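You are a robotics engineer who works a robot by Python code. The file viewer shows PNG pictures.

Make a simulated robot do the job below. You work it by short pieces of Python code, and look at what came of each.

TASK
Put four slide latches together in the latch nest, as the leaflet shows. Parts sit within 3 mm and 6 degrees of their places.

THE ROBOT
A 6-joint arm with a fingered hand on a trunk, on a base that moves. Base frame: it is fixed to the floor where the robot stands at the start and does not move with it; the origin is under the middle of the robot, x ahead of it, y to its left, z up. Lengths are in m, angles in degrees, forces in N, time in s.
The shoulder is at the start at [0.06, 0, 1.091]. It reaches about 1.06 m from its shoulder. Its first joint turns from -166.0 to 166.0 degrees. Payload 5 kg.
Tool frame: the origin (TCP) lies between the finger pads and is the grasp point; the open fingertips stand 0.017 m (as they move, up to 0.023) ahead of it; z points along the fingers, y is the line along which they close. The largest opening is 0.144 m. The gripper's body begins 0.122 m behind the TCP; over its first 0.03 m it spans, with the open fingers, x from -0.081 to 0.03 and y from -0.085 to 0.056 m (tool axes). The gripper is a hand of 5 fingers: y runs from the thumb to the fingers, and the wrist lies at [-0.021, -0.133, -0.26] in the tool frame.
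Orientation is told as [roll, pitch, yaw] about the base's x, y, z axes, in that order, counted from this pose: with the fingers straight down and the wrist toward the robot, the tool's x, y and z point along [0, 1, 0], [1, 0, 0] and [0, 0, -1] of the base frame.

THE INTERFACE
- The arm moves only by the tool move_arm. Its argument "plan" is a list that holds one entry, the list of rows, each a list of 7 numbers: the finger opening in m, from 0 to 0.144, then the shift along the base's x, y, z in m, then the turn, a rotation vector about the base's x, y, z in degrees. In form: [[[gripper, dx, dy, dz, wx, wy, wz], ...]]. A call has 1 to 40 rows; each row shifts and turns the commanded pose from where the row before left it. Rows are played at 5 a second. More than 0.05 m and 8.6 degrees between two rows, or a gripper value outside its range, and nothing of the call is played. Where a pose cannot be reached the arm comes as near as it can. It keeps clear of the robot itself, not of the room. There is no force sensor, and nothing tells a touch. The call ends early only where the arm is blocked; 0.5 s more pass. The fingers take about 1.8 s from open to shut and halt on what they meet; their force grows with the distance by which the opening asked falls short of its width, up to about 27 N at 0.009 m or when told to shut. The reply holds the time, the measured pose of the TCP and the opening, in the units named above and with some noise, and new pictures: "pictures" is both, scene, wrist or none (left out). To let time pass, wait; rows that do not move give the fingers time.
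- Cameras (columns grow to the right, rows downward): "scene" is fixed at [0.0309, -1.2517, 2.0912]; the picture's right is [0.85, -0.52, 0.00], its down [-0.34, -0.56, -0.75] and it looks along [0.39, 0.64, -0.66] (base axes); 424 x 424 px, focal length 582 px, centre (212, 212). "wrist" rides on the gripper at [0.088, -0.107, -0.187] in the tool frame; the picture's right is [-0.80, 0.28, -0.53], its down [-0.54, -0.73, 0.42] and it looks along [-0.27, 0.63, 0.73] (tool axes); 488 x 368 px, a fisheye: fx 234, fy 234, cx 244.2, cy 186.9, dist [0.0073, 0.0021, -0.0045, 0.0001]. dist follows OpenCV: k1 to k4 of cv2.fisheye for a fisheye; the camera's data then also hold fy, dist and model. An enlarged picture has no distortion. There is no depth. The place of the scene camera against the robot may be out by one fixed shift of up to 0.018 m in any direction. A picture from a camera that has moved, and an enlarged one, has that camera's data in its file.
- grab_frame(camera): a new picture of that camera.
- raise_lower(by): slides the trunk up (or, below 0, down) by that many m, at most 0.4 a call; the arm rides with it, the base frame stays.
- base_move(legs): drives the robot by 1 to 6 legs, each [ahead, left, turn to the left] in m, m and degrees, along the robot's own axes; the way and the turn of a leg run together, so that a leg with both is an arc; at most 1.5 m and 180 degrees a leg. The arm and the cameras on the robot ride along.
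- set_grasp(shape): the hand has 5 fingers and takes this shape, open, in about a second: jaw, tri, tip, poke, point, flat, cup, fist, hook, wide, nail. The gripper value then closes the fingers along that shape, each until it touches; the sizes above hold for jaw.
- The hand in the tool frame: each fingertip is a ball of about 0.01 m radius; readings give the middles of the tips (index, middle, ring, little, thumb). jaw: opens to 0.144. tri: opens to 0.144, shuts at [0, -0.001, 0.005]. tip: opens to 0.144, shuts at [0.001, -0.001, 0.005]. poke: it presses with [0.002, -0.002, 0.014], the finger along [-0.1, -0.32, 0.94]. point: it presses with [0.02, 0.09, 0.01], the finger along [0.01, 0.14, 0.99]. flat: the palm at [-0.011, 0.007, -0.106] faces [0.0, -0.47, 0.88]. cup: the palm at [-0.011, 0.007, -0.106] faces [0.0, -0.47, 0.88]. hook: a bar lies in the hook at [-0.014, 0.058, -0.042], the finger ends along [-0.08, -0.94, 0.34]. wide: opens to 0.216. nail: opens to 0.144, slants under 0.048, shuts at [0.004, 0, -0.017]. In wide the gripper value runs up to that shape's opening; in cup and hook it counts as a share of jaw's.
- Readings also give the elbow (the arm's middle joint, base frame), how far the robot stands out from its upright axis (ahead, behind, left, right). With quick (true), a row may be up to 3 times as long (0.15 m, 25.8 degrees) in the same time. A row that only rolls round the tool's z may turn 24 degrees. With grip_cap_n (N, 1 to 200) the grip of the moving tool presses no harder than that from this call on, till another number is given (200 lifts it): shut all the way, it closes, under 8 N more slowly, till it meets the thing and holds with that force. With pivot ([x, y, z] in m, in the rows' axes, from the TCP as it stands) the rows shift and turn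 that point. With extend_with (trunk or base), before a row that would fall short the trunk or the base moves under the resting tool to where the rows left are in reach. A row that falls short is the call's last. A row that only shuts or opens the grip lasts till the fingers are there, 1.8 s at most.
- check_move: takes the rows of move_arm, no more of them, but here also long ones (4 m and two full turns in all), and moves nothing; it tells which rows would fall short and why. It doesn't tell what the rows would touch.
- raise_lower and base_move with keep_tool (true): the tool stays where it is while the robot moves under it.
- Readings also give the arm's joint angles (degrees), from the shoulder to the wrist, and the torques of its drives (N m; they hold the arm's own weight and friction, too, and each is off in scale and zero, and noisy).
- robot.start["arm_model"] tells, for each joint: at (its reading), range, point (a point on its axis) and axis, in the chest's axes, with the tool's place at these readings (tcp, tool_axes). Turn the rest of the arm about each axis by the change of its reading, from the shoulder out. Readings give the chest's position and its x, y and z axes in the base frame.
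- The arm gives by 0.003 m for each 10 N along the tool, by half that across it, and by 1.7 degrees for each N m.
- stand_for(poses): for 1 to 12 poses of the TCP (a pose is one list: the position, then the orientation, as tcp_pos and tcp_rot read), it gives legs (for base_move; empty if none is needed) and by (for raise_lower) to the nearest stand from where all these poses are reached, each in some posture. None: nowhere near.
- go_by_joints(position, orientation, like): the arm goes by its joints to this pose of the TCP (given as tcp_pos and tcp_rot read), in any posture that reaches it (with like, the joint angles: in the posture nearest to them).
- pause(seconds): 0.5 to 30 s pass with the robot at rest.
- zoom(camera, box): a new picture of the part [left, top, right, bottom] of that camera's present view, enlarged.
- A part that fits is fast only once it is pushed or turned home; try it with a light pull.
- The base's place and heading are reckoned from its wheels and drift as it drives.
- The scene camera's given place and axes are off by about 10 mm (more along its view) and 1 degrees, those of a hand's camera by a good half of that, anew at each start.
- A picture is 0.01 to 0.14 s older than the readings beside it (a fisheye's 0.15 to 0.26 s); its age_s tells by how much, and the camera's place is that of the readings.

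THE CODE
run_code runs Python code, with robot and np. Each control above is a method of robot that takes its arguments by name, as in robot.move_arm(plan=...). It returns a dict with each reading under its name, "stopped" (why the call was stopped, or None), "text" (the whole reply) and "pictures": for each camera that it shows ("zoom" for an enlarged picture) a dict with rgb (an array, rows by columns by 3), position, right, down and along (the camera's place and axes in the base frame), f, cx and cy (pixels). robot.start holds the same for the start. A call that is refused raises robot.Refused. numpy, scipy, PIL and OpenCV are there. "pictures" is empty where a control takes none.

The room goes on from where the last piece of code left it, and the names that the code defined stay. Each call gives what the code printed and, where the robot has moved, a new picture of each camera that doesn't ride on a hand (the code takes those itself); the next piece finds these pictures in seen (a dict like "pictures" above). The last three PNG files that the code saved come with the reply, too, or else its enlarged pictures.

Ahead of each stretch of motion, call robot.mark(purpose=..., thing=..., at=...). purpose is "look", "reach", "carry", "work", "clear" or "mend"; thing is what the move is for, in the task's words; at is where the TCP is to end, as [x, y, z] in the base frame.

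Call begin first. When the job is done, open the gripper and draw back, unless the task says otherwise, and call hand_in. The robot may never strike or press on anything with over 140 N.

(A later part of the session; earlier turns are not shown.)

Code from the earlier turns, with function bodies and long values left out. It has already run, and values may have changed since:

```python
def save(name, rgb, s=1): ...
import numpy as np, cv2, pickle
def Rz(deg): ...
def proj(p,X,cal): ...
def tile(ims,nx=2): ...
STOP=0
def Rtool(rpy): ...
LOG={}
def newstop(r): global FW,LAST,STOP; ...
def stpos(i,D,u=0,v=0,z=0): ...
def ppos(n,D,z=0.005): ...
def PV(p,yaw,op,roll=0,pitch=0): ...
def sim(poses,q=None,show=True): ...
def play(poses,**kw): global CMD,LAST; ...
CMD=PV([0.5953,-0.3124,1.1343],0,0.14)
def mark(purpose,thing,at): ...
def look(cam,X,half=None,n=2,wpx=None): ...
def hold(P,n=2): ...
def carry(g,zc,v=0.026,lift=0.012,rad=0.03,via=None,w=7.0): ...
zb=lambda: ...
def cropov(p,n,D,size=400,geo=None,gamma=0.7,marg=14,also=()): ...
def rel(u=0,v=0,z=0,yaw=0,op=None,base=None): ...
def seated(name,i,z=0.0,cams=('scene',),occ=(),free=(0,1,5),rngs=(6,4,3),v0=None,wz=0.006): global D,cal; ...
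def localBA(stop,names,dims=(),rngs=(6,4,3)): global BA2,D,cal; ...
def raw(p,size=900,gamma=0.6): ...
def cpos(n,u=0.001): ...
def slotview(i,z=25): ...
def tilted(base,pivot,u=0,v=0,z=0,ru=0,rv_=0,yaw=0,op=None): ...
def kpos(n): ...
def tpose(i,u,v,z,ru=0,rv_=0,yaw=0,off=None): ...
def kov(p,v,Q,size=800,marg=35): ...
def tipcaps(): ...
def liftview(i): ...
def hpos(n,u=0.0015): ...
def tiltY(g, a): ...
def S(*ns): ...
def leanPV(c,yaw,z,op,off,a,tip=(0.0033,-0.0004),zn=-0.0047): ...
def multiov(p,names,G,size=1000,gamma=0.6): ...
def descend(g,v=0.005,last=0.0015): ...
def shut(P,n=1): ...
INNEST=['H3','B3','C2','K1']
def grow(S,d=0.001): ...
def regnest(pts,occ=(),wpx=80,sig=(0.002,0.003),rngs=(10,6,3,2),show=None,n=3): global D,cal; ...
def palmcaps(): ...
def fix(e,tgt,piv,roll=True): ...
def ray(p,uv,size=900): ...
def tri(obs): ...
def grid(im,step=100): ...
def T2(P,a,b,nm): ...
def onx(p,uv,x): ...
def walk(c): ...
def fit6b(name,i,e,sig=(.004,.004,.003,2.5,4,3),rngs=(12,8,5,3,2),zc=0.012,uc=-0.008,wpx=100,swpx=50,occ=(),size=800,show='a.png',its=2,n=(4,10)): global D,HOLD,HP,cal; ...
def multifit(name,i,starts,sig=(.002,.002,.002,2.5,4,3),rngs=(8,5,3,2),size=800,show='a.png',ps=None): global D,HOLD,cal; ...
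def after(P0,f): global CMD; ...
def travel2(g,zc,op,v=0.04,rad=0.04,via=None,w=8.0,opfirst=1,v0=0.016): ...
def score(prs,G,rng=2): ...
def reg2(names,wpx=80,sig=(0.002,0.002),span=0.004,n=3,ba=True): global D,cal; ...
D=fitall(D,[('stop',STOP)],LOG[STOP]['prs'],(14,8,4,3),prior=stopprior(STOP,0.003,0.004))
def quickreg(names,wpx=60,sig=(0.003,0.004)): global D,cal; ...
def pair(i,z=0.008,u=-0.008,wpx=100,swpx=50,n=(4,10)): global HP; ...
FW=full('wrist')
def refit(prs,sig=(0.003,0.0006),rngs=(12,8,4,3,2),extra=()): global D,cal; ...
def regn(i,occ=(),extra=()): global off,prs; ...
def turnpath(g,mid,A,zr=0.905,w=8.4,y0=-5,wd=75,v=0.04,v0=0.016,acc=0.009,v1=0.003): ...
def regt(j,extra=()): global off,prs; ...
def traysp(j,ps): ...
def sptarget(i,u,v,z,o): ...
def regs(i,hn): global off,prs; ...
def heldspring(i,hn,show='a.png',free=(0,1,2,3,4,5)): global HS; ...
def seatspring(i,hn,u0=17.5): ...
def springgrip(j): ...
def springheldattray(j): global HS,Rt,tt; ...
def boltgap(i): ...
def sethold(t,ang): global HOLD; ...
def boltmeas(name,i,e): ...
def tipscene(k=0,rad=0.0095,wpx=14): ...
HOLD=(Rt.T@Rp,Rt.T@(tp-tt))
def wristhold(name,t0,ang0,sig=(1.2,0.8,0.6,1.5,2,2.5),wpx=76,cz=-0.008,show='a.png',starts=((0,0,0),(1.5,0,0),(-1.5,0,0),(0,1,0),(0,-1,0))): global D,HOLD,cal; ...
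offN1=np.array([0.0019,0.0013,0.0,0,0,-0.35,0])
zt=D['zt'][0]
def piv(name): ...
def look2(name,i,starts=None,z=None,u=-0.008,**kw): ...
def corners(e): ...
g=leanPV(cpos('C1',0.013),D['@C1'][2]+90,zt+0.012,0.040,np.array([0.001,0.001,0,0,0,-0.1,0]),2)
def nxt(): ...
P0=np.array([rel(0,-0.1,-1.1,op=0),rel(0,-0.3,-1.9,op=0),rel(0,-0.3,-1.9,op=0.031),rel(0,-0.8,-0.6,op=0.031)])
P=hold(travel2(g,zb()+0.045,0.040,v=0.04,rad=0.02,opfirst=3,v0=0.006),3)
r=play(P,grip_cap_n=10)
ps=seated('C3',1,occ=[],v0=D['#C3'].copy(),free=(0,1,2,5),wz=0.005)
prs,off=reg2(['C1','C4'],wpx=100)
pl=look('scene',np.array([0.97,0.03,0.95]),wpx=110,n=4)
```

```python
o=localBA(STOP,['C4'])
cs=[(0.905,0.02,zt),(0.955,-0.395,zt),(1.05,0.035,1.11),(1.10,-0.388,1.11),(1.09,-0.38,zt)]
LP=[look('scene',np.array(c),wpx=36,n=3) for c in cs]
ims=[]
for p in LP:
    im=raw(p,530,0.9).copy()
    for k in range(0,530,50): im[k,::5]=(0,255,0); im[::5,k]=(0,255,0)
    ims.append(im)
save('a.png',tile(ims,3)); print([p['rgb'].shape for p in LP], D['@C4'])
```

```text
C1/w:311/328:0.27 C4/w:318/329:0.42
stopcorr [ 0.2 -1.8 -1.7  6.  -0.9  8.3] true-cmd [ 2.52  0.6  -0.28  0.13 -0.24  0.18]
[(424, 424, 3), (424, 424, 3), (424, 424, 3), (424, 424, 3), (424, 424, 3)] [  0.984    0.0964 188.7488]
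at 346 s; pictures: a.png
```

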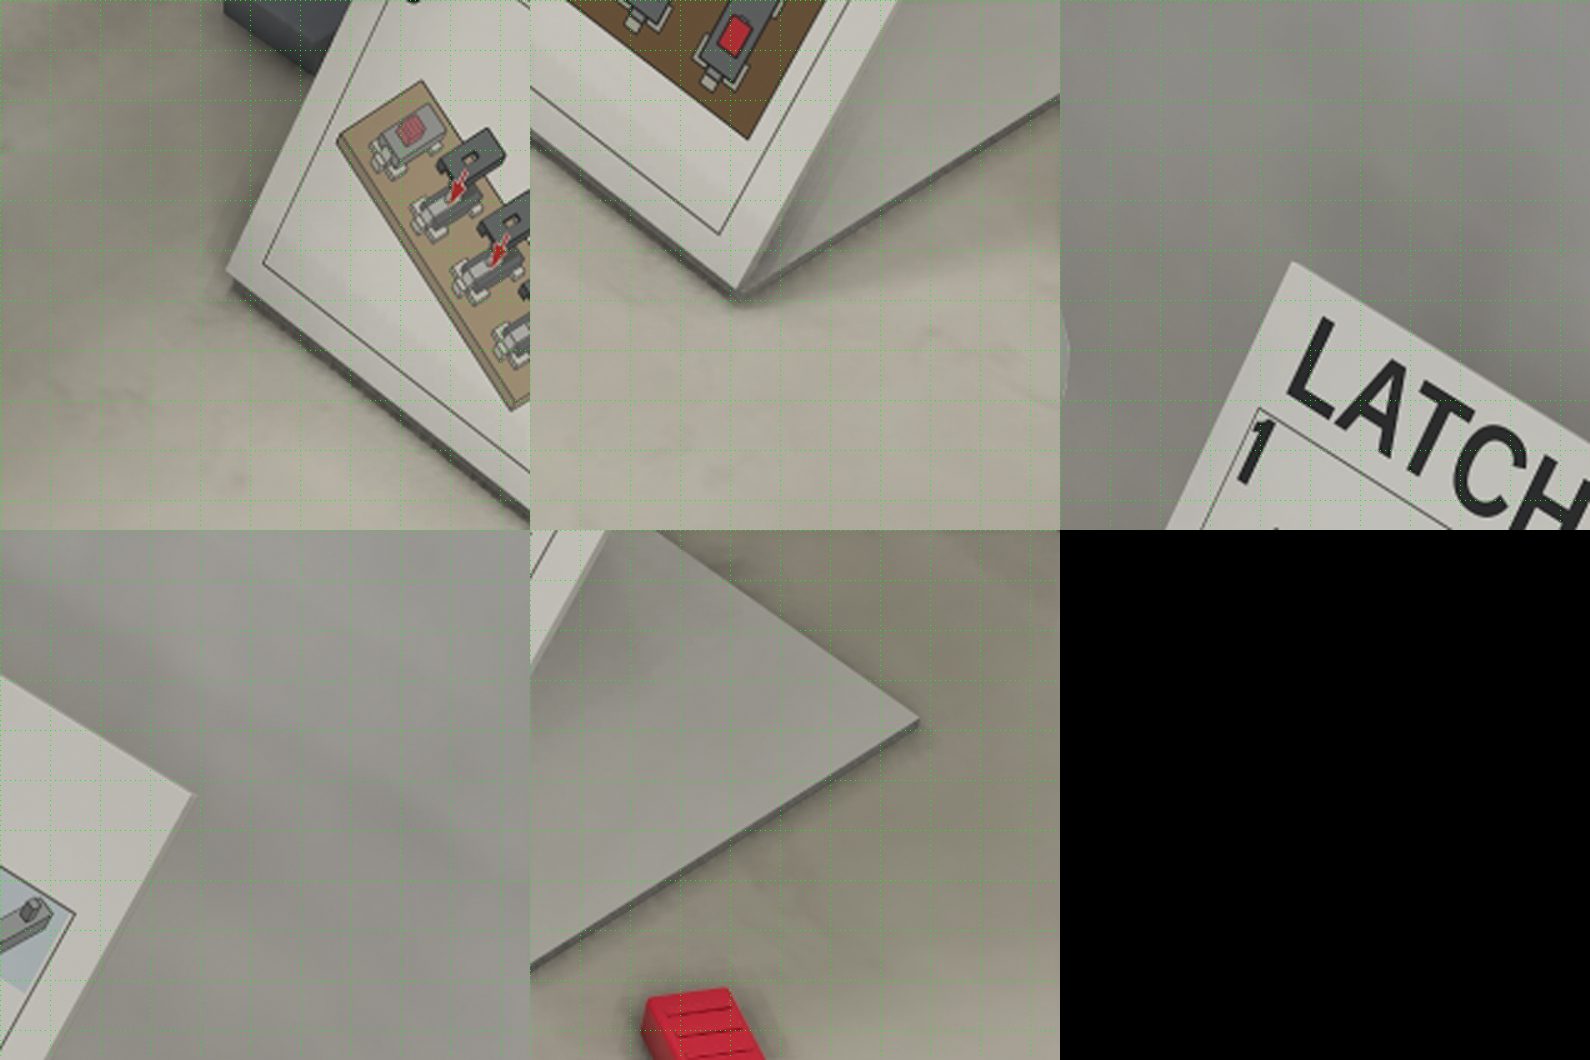

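```python
from scipy.optimize import least_squares
px=np.array([(226,269),(734-530,288),(1292-1060,262),(191,794-530),(919-530,718-530)])*424/530
def leafpts(x):
    x0,y0,a,t,W,Hh,L=x; R=Rz(a); p0=np.array([x0,y0,zt+0.005]); r=R@np.array([0,-W,0]); up=R@np.array([np.sin(np.radians(t)),0,np.cos(np.radians(t))])*Hh
    return np.array([p0,p0+r,p0+up,p0+r+up,p0+r+R@np.array([L,0,-0.001])])
f=lambda x: np.concatenate([proj(p,X[None],D)[0]-q for p,X,q in zip(LP,leafpts(x),px)])
s=least_squares(f,[0.9,0.02,6,30,0.42,0.3,0.15],x_scale=[.001,.001,.1,.1,.001,.001,.001]); LEAF=s.x; print(np.round(s.x,4),np.round(s.fun,1)); print(np.round(leafpts(s.x),4))
c=cpos('C4',0.013); print(c, 'distance to leaflet side plane',(Rz(LEAF[2]).T@(c-np.r_[LEAF[:2],zt]))*1000)
c=kpos('K4'); print(c,(Rz(LEAF[2]).T@(c-leafpts(LEAF)[1]))*1000)
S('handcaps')
```

```text
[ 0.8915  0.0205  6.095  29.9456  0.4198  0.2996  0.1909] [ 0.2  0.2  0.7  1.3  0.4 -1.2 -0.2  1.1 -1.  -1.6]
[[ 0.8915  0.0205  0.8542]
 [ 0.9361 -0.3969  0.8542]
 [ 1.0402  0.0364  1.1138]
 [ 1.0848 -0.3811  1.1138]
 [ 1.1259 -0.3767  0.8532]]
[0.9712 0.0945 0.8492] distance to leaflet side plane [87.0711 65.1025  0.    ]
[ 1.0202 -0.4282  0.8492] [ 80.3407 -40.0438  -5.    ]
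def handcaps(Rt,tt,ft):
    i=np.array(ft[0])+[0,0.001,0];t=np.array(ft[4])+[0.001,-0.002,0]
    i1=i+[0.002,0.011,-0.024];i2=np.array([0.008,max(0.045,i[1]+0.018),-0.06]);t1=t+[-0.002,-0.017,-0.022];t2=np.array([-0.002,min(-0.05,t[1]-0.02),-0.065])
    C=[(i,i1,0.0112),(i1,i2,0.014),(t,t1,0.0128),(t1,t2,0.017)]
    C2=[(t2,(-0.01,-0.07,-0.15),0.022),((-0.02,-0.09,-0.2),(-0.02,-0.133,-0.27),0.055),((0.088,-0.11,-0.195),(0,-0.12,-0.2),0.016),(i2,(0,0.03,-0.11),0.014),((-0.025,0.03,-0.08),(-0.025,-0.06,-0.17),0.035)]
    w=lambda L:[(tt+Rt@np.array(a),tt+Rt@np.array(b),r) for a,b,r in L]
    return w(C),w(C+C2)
at 346 s; pictures: none, as the robot has not moved
```

```python
off=np.array([0.00245,0.0005,0.0,0,0,0.2,0])
g=leanPV(cpos('C1',0.013),D['@C1'][2]+90,zt-0.0055,0.040,off,2)
mark('reach','cover',g)
P=shut(descend(g)); sim(P)
r=play(P,grip_cap_n=10)
def holdfrom(name,g,off,dz=0.0):
    """where the part should be in the tool after a pinch at commanded pose g"""
    global HOLD
    Rt=Rtool(g[3:6]+[0,0,off[5]]); tt=g[:3]+off[:3]+[0,0,dz]; Rp,tp=Rz(D['@'+name][2]),ppos(name,D,0); HOLD=(Rt.T@Rp,Rt.T@(tp-tt)); print('in tool',np.round(HOLD[1]*1000,1))
if 0.022<r['opening']<0.032:
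    holdfrom('C1',g,off,0.002)
    h=tpose(2,0.2,0.3,30,3,-0.6,0.3,offN1+[0.0002,0.0003,0,0,0,0,0]); h[6]=0
    mark('carry','cover',h)
    P=carry(h,zb()+0.038,v=0.027,rad=0.025,via=[PV([0.66,-0.03,zb()+0.038],92,0,1,-2)]); P[:,6]=0; P=hold(P,3); sim(P)
    r=play(P); newstop(r)
    e=look2('C1',2,starts=[(0,0,0,0,-2,0),(0,1,0,0,-4,1),(1,0,0,0,0,-1),(-1,1,0,0,0,1)]); print(np.round(e,2))
```

```text
rows 6 ikerr 0.0 max step [0. 0. 1. 1. 1. 0.] end q [ -13.   56.   62.   25.   66. -107.] min [ -13.   55.   61.   23.   66. -107.] max [ -13.   56.   62.   25.   68. -106.]
t 348.4 tcp-cmd mm [2.3 1.3 0.8] rot [ 0.   0.2 -0.2] open 0.0268 tips [0.0041, 0.0232, -0.0164] [0.0031, -0.025, -0.018]
in tool [16.3 -0.4 -3. ]
rows 27 ikerr 0.0 max step [2. 4. 7. 2. 1. 4.] end q [  19.   10.  131.   17.   78. -162.] min [ -13.    9.   61.   16.   66. -162.] max [  19.   56.  131.   28.   79. -105.]
t 354.5 tcp-cmd mm [ 2.5  1.3 -0.9] rot [ 0.4 -0.  -0.2] open 0.0243 tips [0.0028, 0.0217, -0.0157] [0.0029, -0.0254, -0.0174]
stop 134 tcp [0.5826, -0.0718, 0.8861] [1.8, -3.0, 96.5] open 0.0243 cam in tool [  86.0956 -107.0466 -188.0522]
score 0.51 stopcorr [-2.3 -1.1  0.6 -1.4 -2.2 -0.2] true-cmd [ 2.6   0.49  0.64  0.15 -0.07 -0.28]
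expected [ 0.59 -0.89 30.68  3.07 -0.45  0.38]
0.78 [-0.06 -2.81 30.84 -9.74 -5.68 -4.38]
0.76 [ 0.33 -2.59 30.58 -9.87 -3.84 -2.84]
0.76 [ 0.   -2.81 30.85 -9.79 -5.23 -3.99]
0.66 [-0.58 -1.55 32.11 -1.1  -2.51 -1.18]
in tool [16.9 -2.3 -3.3]
[-0.06 -2.81 30.84 -9.74 -5.68 -4.38]
at 355 s; pictures: scene, a.png
```

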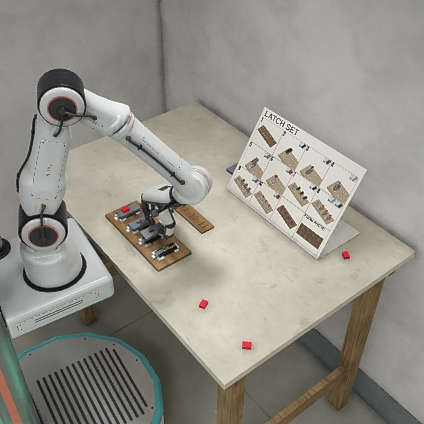

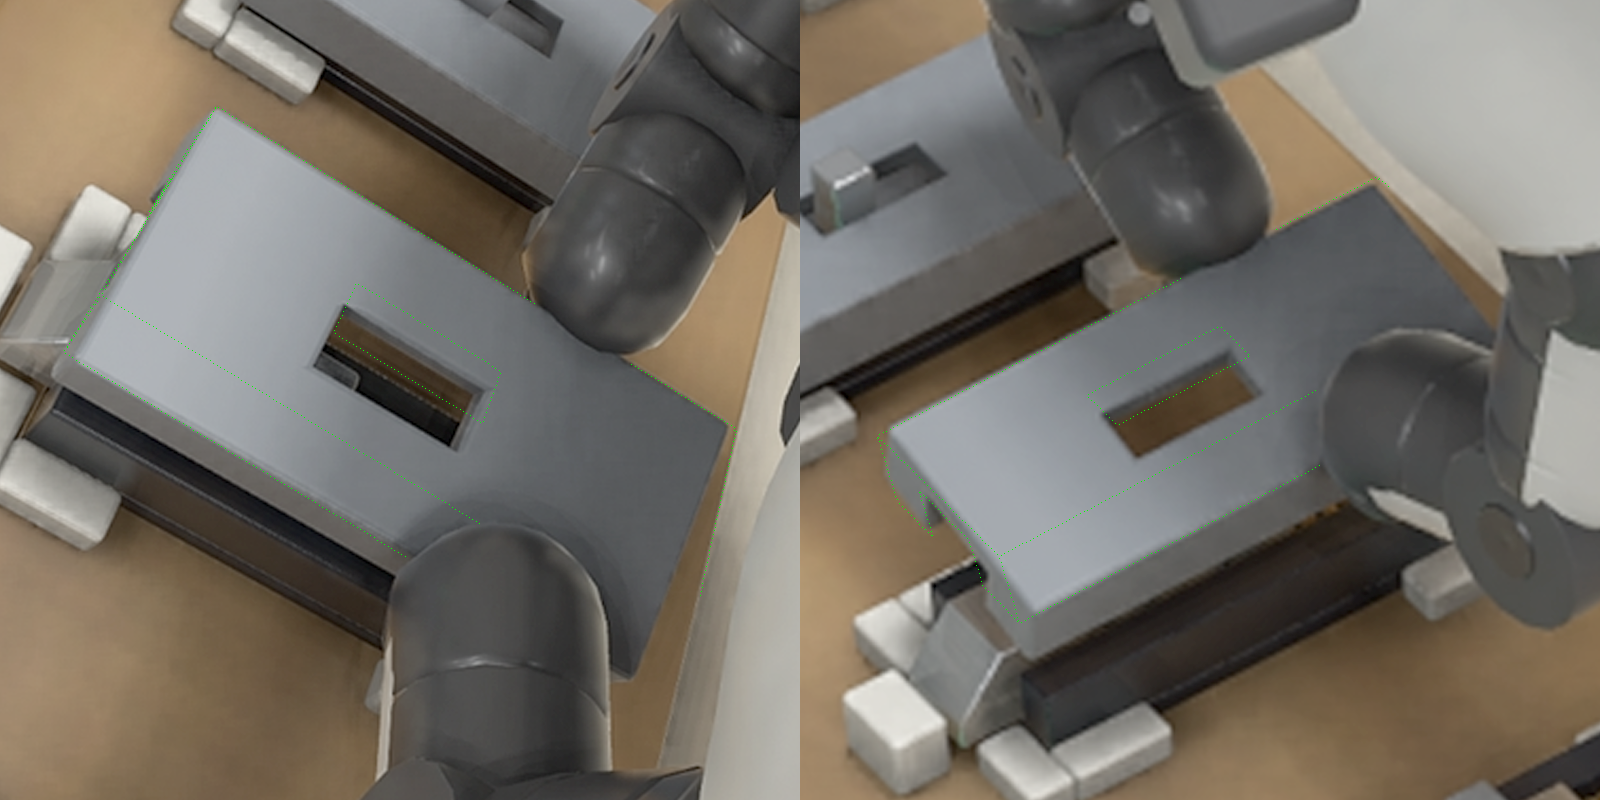

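```python
e=multifit('C1',2,[(0,0,28,12,-2,0),(0,0,27,16,-3,0),(0,1,27,20,-3,0),(0,-1,28,14,-5,1),(0,0,26,18,-1,1)],sig=(.003,.003,.003,6,4,3),rngs=(12,8,5,3,2))
print(corners(e))
```

```text
1.31 [ 0.19  0.59 25.74 12.99 -1.58 -0.41]
1.31 [ 0.2   0.59 25.73 12.99 -1.55 -0.4 ]
1.31 [ 0.19  0.6  25.72 12.99 -1.66 -0.47]
1.31 [ 0.2   0.59 25.73 12.99 -1.53 -0.38]
in tool [16.5  0.8  2. ]
{'FN': 21.7, 'FF': 28.0, 'RN': 23.5, 'RF': 29.8}
at 355 s; pictures: a.png
```

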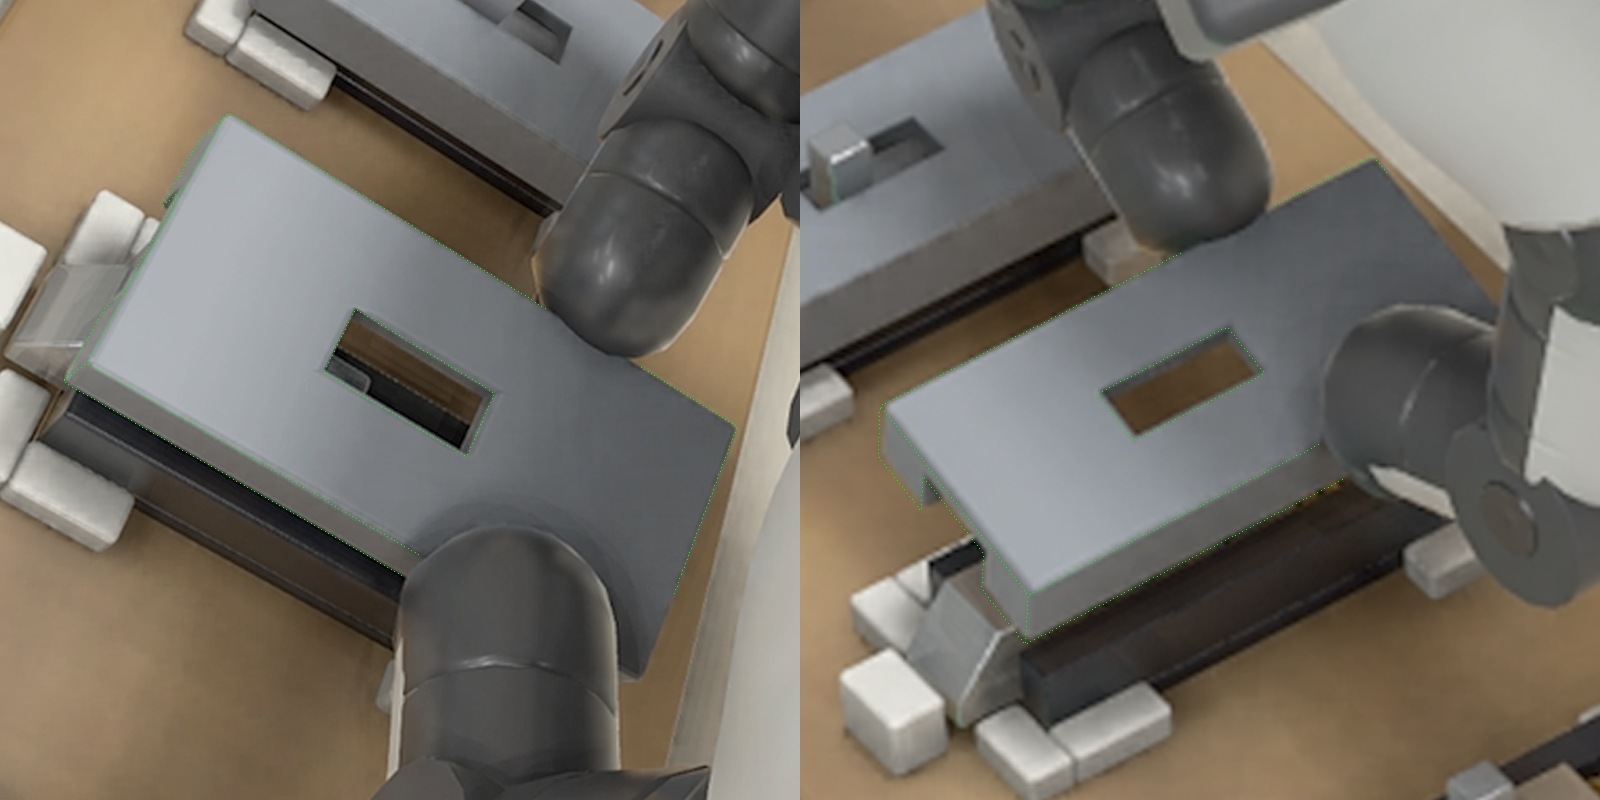

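```python
pv=piv('C1'); tg=np.array([0.0,0.9,19.8,4.2,-1.6,0.8])
P=np.array([fix(e,e+(tg-e)*s,pv) for s in (0.1,0.3,0.55,0.8,0.95,1.0)]); P[:,6]=0; sim(P)
mark('carry','cover',P[-1]); r=play(hold(P,3)); newstop(r)
e=look2('C1',2,starts=[(0,0,-1,3,0,0),(0,0,-2,6,0,0),(0,0,0,0,-2,0),(0,1,0,0,0,0)],sig=(.003,.003,.003,6,4,3)); print(np.round(e,2),corners(e)); slotview(2,25.3)
```

```text
rows 6 ikerr 0.0 max step [2. 1. 1. 1. 2. 3.] end q [  13.    6.  133.   15.   69. -152.] min [  13.    6.  131.   15.   69. -162.] max [  19.   10.  133.   17.   78. -152.]
t 356.4 tcp-cmd mm [ 1.5  1.5 -0.4] rot [ 0.1  0.1 -0.2] open 0.0244 tips [0.0028, 0.0217, -0.0157] [0.0029, -0.0254, -0.0174]
stop 135 tcp [0.5814, -0.0707, 0.8808] [1.7, 5.9, 97.7] open 0.0244 cam in tool [  86.9056 -107.1994 -187.592 ]
score 0.52 stopcorr [-0.9 -0.3 -0.5 -0.5 -3.1  1.5] true-cmd [ 2.07  1.57 -0.33 -0.13  0.04 -0.19]
expected [-0.41  2.   18.76  4.09 -1.81  1.04]
1.44 [-0.48  1.76 19.32  3.59 -1.25  1.98]
1.44 [-0.48  1.76 19.32  3.59 -1.26  1.98]
1.44 [-0.48  1.76 19.32  3.59 -1.25  1.98]
1.44 [-0.48  1.76 19.32  3.59 -1.25  1.98]
in tool [16.6  0.5  1.4]
[-0.48  1.76 19.32  3.59 -1.25  1.98] {'FN': 17.7, 'FF': 19.5, 'RN': 19.2, 'RF': 20.9}
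at 356 s; pictures: scene, a.png, b.png
```

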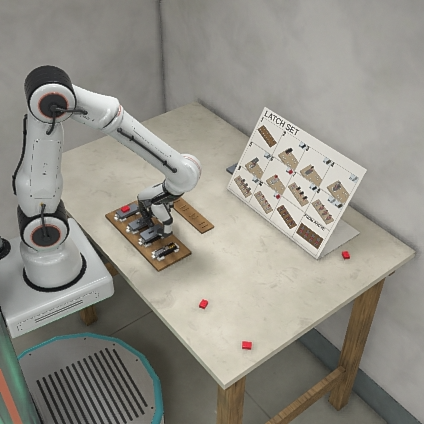

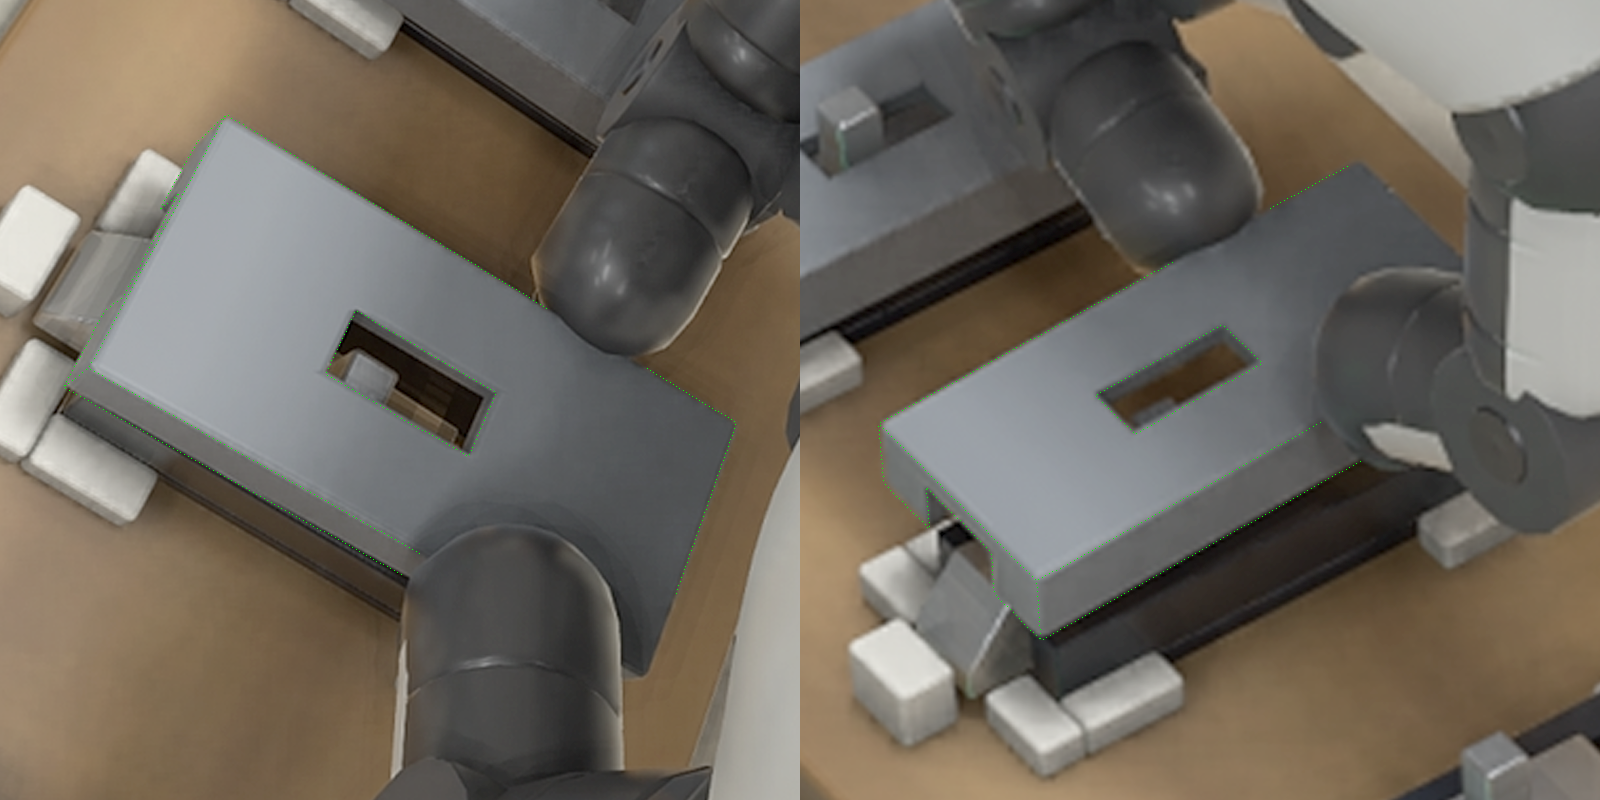

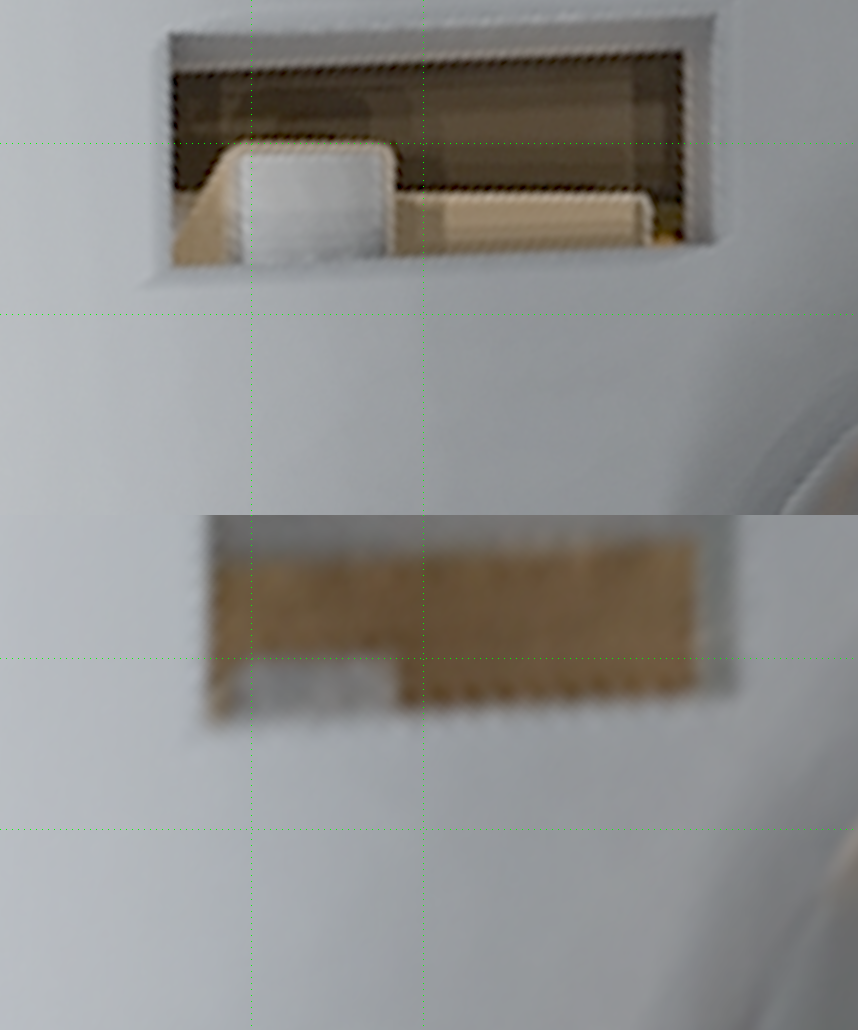

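```python
pv=piv('C1')
W=[fix(e,t,pv) for t in [(-0.3,0.7,19.0,3.9,-1.5,1.1),(-0.2,0.4,17.8,4.1,-1.6,0.8),(-0.2,0.3,16.0,4.2,-1.7,0.8),(-0.4,-0.3,14.3,4.2,-1.7,0.8),(-0.4,-0.5,12.9,4.2,-1.7,0.8),(-0.4,-0.5,12.0,4.2,-1.7,0.8)]]
P=np.array(W); P[:,6]=0; mark('carry','cover',P[-1]); P=hold(P,3)
r=play(P); newstop(r)
e=look2('C1',2,starts=[(0,0,-1,3,0,0),(0,0,1,-2,0,0),(0,0,1,0,2,0),(0,1,0,0,0,0)],sig=(.003,.003,.003,6,4,3)); print(np.round(e,2),corners(e))
```

```text
t 358.3 tcp-cmd mm [ 2.1  2.1 -1.8] rot [-0.  -0.1  0. ] open 0.0242 tips [0.0028, 0.0217, -0.0157] [0.0029, -0.0254, -0.0174]
stop 136 tcp [0.5823, -0.0727, 0.8722] [1.1, 5.1, 96.7] open 0.0242 cam in tool [  87.4044 -109.0523 -188.1138]
score 0.56 stopcorr [ 0.   0.9 -0.3 -2.8 -1.8  2.6] true-cmd [ 2.78  1.39 -0.96 -0.1  -0.2  -0.02]
expected [ 0.29 -0.8  11.38  4.42 -1.69  0.97]
1.33 [ 0.36 -0.65 11.58  4.37 -1.63  0.77]
1.33 [ 0.36 -0.66 11.59  4.36 -1.64  0.77]
1.33 [ 0.36 -0.65 11.58  4.37 -1.64  0.77]
1.33 [ 0.36 -0.65 11.58  4.37 -1.64  0.77]
in tool [16.5  0.6  1.2]
[ 0.36 -0.65 11.58  4.37 -1.63  0.77] {'FN': 9.6, 'FF': 11.7, 'RN': 11.5, 'RF': 13.6}
at 358 s; pictures: scene, a.png
```

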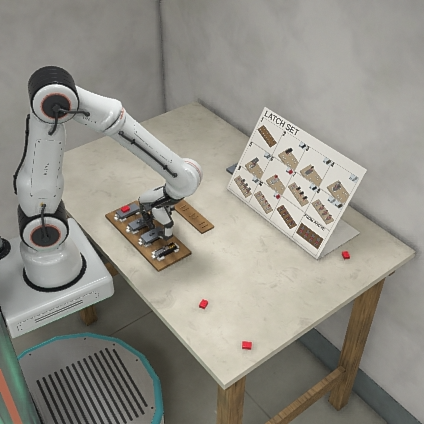

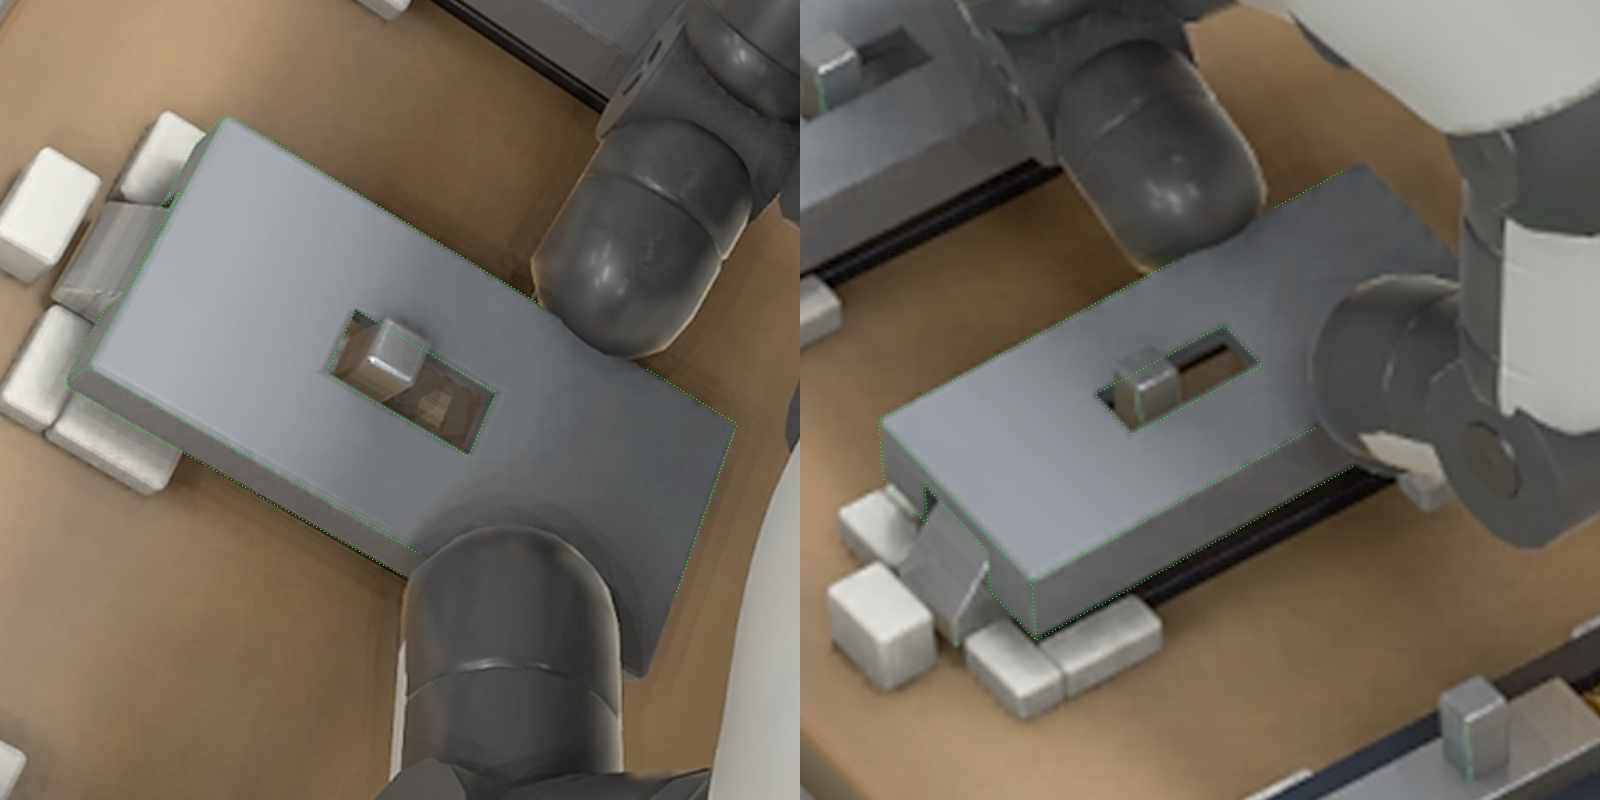

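```python
pv=piv('C1'); B0=CMD.copy()
P=np.array([tilted(B0,pv,0.2,0.8,0.0),tilted(B0,pv,0.4,1.6,-0.3,0,0.2),tilted(B0,pv,0.4,1.7,-1.1,0,0.5),tilted(B0,pv,0.3,1.5,-1.9,0,0.7)]); P[:,6]=0
mark('work','cover',P[-1]); r=play(hold(P,3)); newstop(r)
e=look2('C1',2,starts=[(0,0,1,0,0,0),(0,0,1,-2,0,0),(0,0,1,0,2,0),(0,0,1,2,0,0),(0,0,1,0,-2,0)],sig=(.003,.003,.003,6,4,3)); print(np.round(e,2),corners(e))
```

```text
t 359.8 tcp-cmd mm [ 2.3  0.2 -0.6] rot [-0.1  0.  -0. ] open 0.0242 tips [0.0028, 0.0217, -0.0157] [0.0029, -0.0254, -0.0174]
stop 137 tcp [0.5827, -0.0731, 0.8713] [1.7, 5.2, 96.7] open 0.0242 cam in tool [  86.0403 -106.693  -187.6427]
score 0.53 stopcorr [-2.   0.4 -0.1 -0.6 -1.5 -1.4] true-cmd [ 2.2   1.47 -0.25 -0.22 -0.1  -0.1 ]
expected [ 0.09  1.   10.36  4.28 -1.05  0.69]
1.33 [ 0.11  0.75 10.3   4.07 -1.71  0.73]
1.33 [ 0.11  0.76 10.3   4.07 -1.71  0.73]
1.33 [ 0.11  0.76 10.3   4.07 -1.71  0.73]
1.33 [ 0.11  0.75 10.3   4.07 -1.71  0.73]
in tool [16.5  0.4  1.3]
[ 0.11  0.75 10.3   4.07 -1.71  0.73] {'FN': 8.3, 'FF': 10.3, 'RN': 10.3, 'RF': 12.3}
at 360 s; pictures: scene, a.png
```

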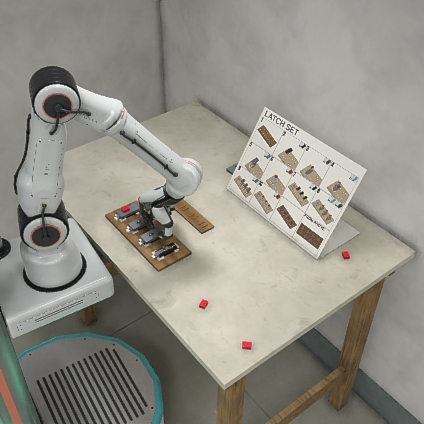

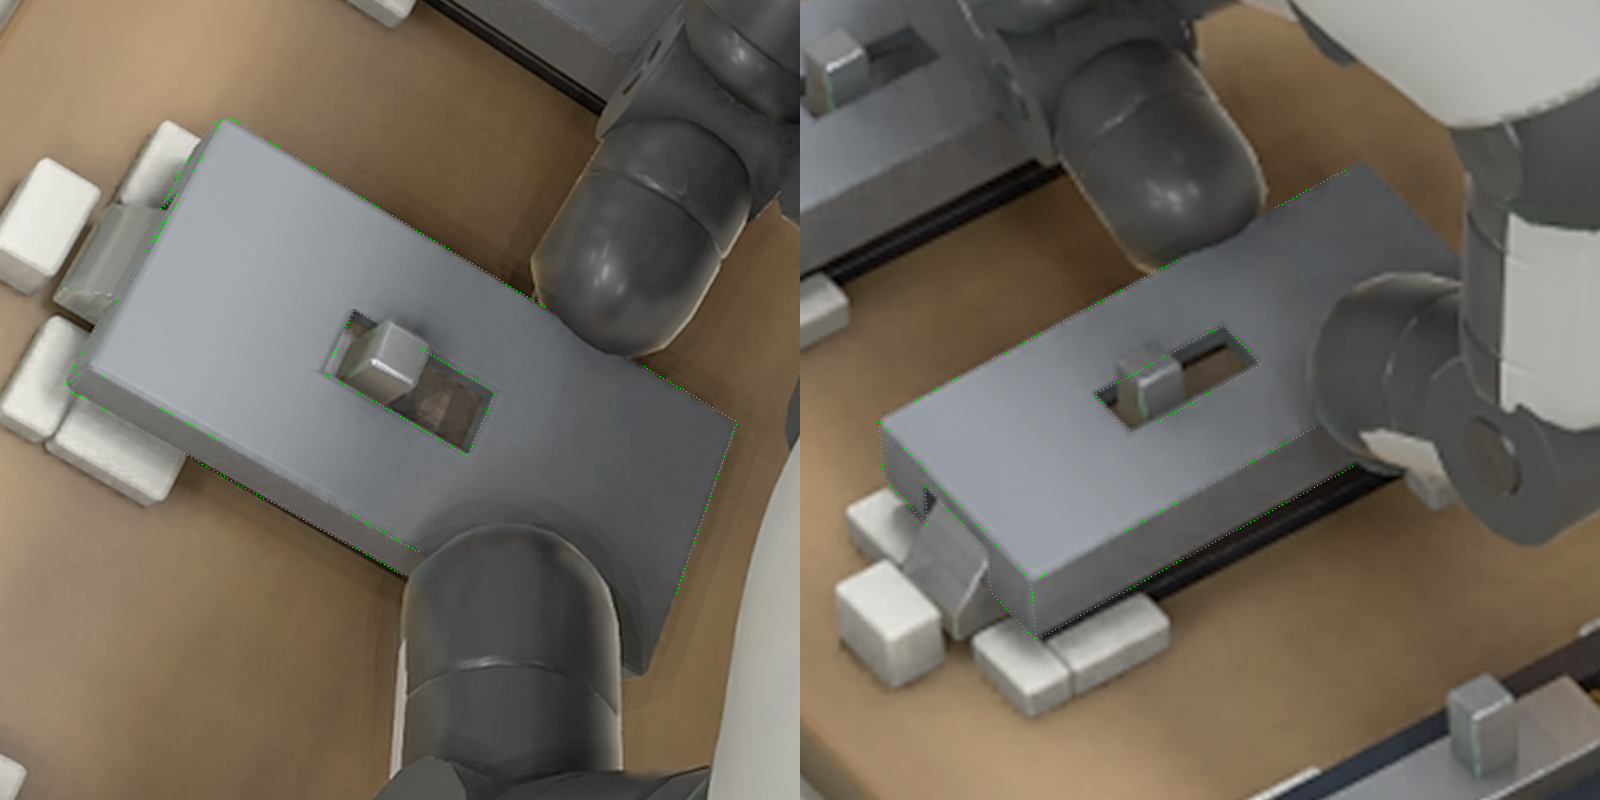

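```python
B0=CMD.copy(); pv=stpos(2,D,0.013,0.0167,0.015)-off[:3]
P=np.array([tilted(B0,pv,0,-0.1,-1.2,0.5,0.4),tilted(B0,pv,0,-0.2,-2.6,2.0,0.8),tilted(B0,pv,0.1,-0.3,-4.0,4.2,0.9),tilted(B0,pv,0.1,-0.3,-5.5,6.2,0.9),tilted(B0,pv,0.2,-0.3,-7.0,7.0,0.9)]); P[:,6]=0; sim(P)
mark('work','cover',P[-1]); r=play(hold(P,3)); newstop(r); print(LOG[STOP-1]['r']['joint torques'],r['joint torques'])
def look3(name,i,starts,**kw):
    D['#'+name]=np.r_[stpos(i,D,0,0,0.0085),0,0,D['@N'][2]]; regn(i,[name]); pair(i,z=0.012,u=-0.008,wpx=110,swpx=44)
    e=multifit(name,i,starts,sig=(.003,.003,.003,6,4,3),**kw); print(np.round(e,2),corners(e)); return e
e=look3('C1',2,[(0.3,0.5,8.1,0,0,0.8),(0.3,0.5,9,3,0,0.8),(0.3,0.5,10,4,-1.5,0.8),(0,0,8.1,0,0,0.3)])
```

```text
rows 5 ikerr 0.0 max step [1. 1. 1. 1. 2. 3.] end q [  18.   13.  131.   18.   74. -161.] min [  13.    8.  131.   16.   68. -161.] max [  18.   13.  133.   18.   74. -152.]
t 361.5 tcp-cmd mm [2.3 2.5 5.3] rot [ 0.3  0.1 -0.5] open 0.027 tips [0.0038, 0.0226, -0.0176] [0.0033, -0.0261, -0.0186]
stop 138 tcp [0.5828, -0.0705, 0.8682] [2.9, -1.7, 96.3] open 0.027 cam in tool [  87.0135 -109.0775 -186.7568]
[0.04, -16.12, 0.0, -9.36, 1.43, 2.22, -0.03] [-0.36, -12.91, -0.09, -6.43, 0.97, 0.39, -0.36]
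score 0.51 stopcorr [-1.1  0.7 -0.1  2.3 -3.3  1.1] true-cmd [ 2.73  2.01  5.16  0.04 -0.1  -0.52]
1.32 [ 0.37  0.79 10.8   9.86 -0.1   0.36]
1.32 [ 0.37  0.79 10.8   9.86 -0.09  0.36]
1.32 [ 0.37  0.79 10.8   9.86 -0.09  0.36]
1.32 [ 0.37  0.79 10.8   9.86 -0.09  0.36]
in tool [17.1 -0.4 -2.4]
[ 0.37  0.79 10.8   9.86 -0.1   0.36] {'FN': 8.3, 'FF': 13.1, 'RN': 8.5, 'RF': 13.3}
at 362 s; pictures: scene, a.png
```

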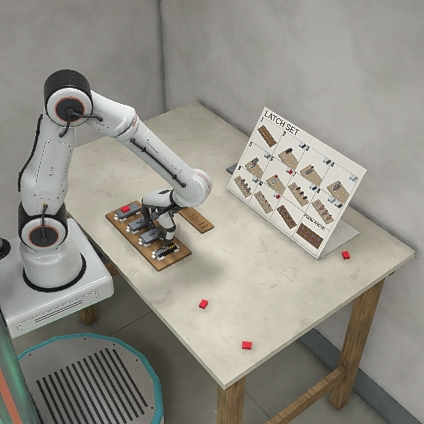

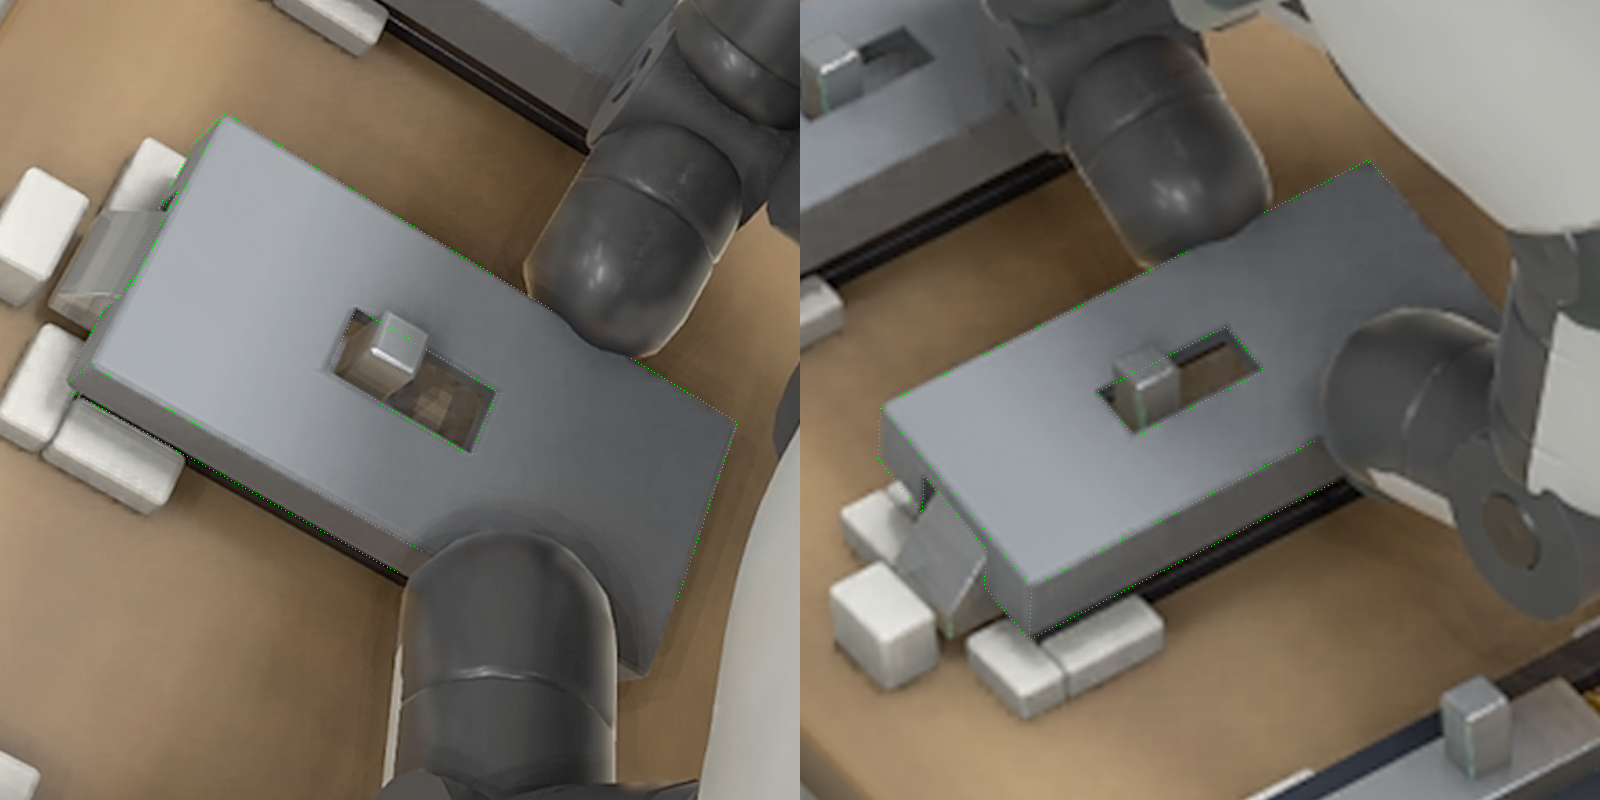

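```python
B0=CMD.copy(); pv=stpos(2,D,0.013,-0.0123,0.012)-np.array([0.0023,0.0015,-0.0003])+[0,0,-0.005]
P=np.array([tilted(B0,pv,0,0,2.2,-0.8,0),tilted(B0,pv,0,0,4.2,-1.8,0),tilted(B0,pv,0,0,4.9,-2.0,0)]); P[:,6]=0
c=P[-1].copy(); c[6]=0.032; P=np.r_[P,[c]]
mark('mend','cover',P[-1]); r=play(hold(P,3)); newstop(r); print(r['joint torques'])
e=look3('C1',2,[(0.3,0.5,8.1,0,0,0.8),(0.3,0.5,9,3,0,0.8),(0.3,0.5,10.3,8,0,0.8),(0,0,8.1,0,0,0.3)])
```

```text
t 363.5 tcp-cmd mm [ 2.   1.8 -0.2] rot [-0.  -0.1 -0.2] open 0.0304 tips [0.0022, 0.0253, -0.0159] [0.0023, -0.0275, -0.0183]
stop 139 tcp [0.5825, -0.0713, 0.8671] [2.6, 0.1, 96.6] open 0.0304 cam in tool [  86.768  -107.7621 -187.6693]
[0.96, -17.51, -0.07, -9.91, 1.15, 1.94, -0.14]
score 0.51 stopcorr [-1.7  0.5 -1.   0.7 -3.9 -0.1] true-cmd [ 2.39  1.88 -0.53 -0.38 -0.11 -0.21]
1.25 [ 0.35  0.21  9.84 -0.36 -2.28  0.17]
1.25 [ 0.35  0.21  9.84 -0.37 -2.28  0.17]
1.25 [ 0.35  0.21  9.84 -0.37 -2.28  0.17]
1.25 [ 0.35  0.21  9.84 -0.37 -2.28  0.17]
in tool [16.8 -0.7 -2.8]
[ 0.35  0.21  9.84 -0.36 -2.28  0.17] {'FN': 8.6, 'FF': 8.4, 'RN': 11.2, 'RF': 11.1}
at 364 s; pictures: scene, a.png
```

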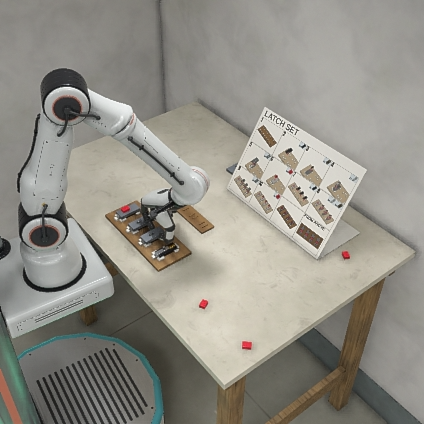

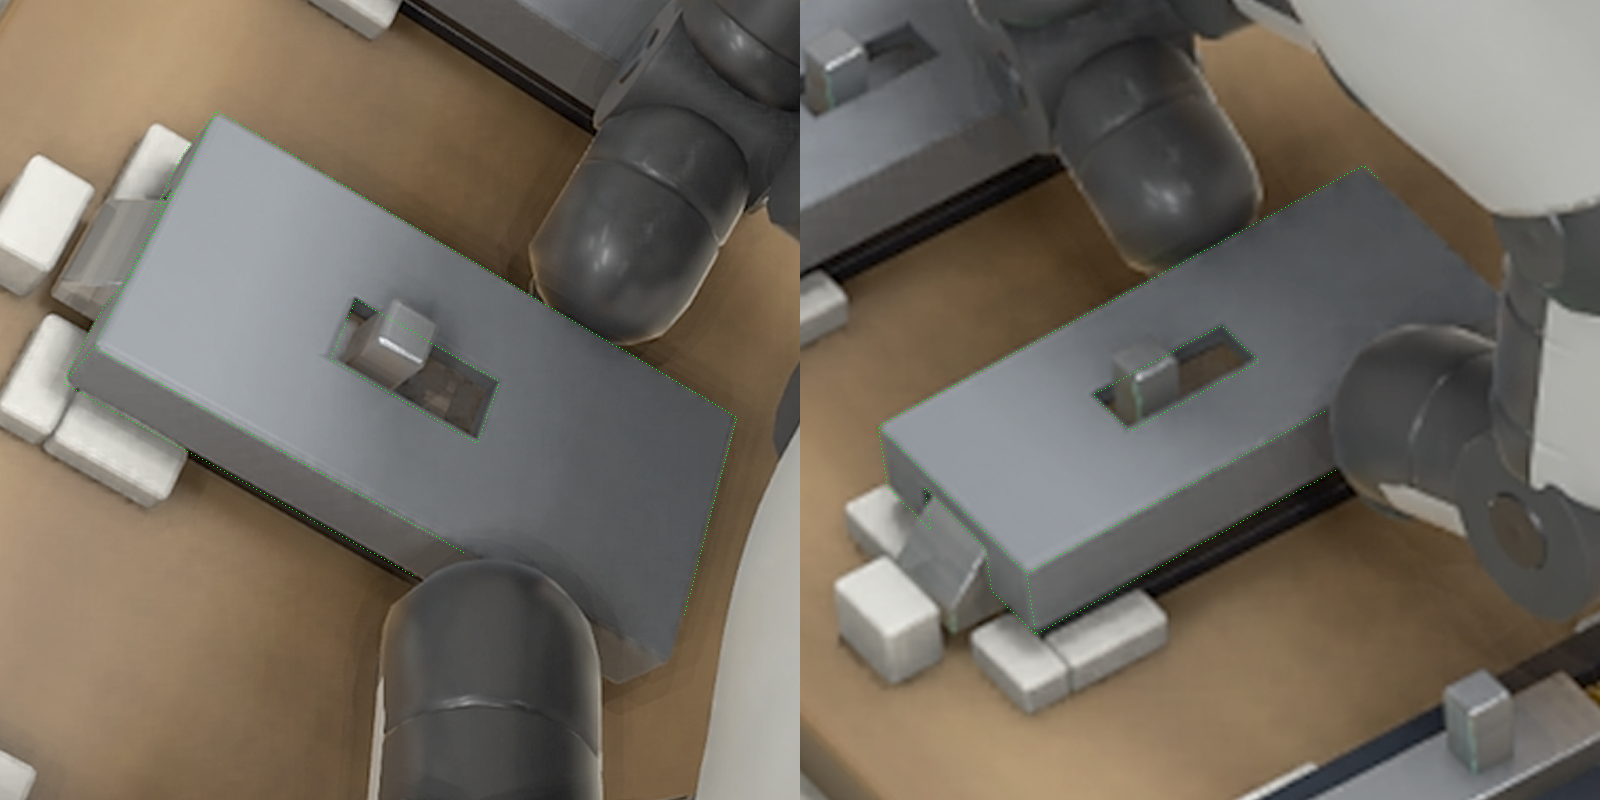

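```python
B0=CMD.copy(); pv=stpos(2,D,0.016,0.0,0.012)-off[:3]
G0=tilted(B0,pv,0,-0.3,-0.9,2.1,0,-0.2); c=G0.copy(); c[6]=0
pv=pv-[0,0,0.002]
P=np.array([G0,c,tilted(c,pv,0.1,0,-1.5,0,0.8),tilted(c,pv,0.2,0,-3.5,0,1.6),tilted(c,pv,0.2,0,-6.0,0,2.0),tilted(c,pv,0.2,0,-8.2,0,2.0)]); sim(P)
mark('work','cover',P[-1]); r=play(hold(P,3),grip_cap_n=20); newstop(r); print(r['joint torques'])
e=look3('C1',2,[(0.3,0.5,8.1,0,0,0.4),(0.3,0.5,9,3,0,0.4),(0.3,0.5,10.3,8,0,0.4),(0.3,0.2,9.8,0,-2.3,0.2)])
```

```text
rows 6 ikerr 0.0 max step [2. 1. 1. 0. 2. 3.] end q [  18.   15.  130.   17.   75. -159.] min [  16.   11.  130.   17.   72. -161.] max [  18.   15.  132.   18.   75. -158.]
t 365.5 tcp-cmd mm [1.9 1.6 4.1] rot [-0.  -0.1 -0.3] open 0.0272 tips [0.0034, 0.0222, -0.0175] [0.0031, -0.0252, -0.0188]
stop 140 tcp [0.5824, -0.0716, 0.8623] [4.6, -2.1, 96.2] open 0.0272 cam in tool [  87.3999 -106.1651 -186.712 ]
[0.73, -14.91, -0.01, -8.55, 0.4, 0.26, -0.26]
score 0.44 stopcorr [ 0.3 -1.1  0.5 -0.7 -0.5 -1.1] true-cmd [ 2.68  1.58  4.08 -0.11 -0.24 -0.44]
1.27 [ 0.81  0.33  8.17 -0.2   0.09 -0.16]
1.27 [ 0.82  0.33  8.17 -0.2   0.09 -0.16]
1.27 [ 0.82  0.33  8.17 -0.21  0.09 -0.16]
1.27 [ 0.82  0.33  8.17 -0.21  0.09 -0.16]
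in tool [16.9 -0.1 -5. ]
[ 0.81  0.33  8.17 -0.2   0.09 -0.16] {'FN': 8.3, 'FF': 8.2, 'RN': 8.2, 'RF': 8.1}
at 366 s; pictures: scene, a.png
```

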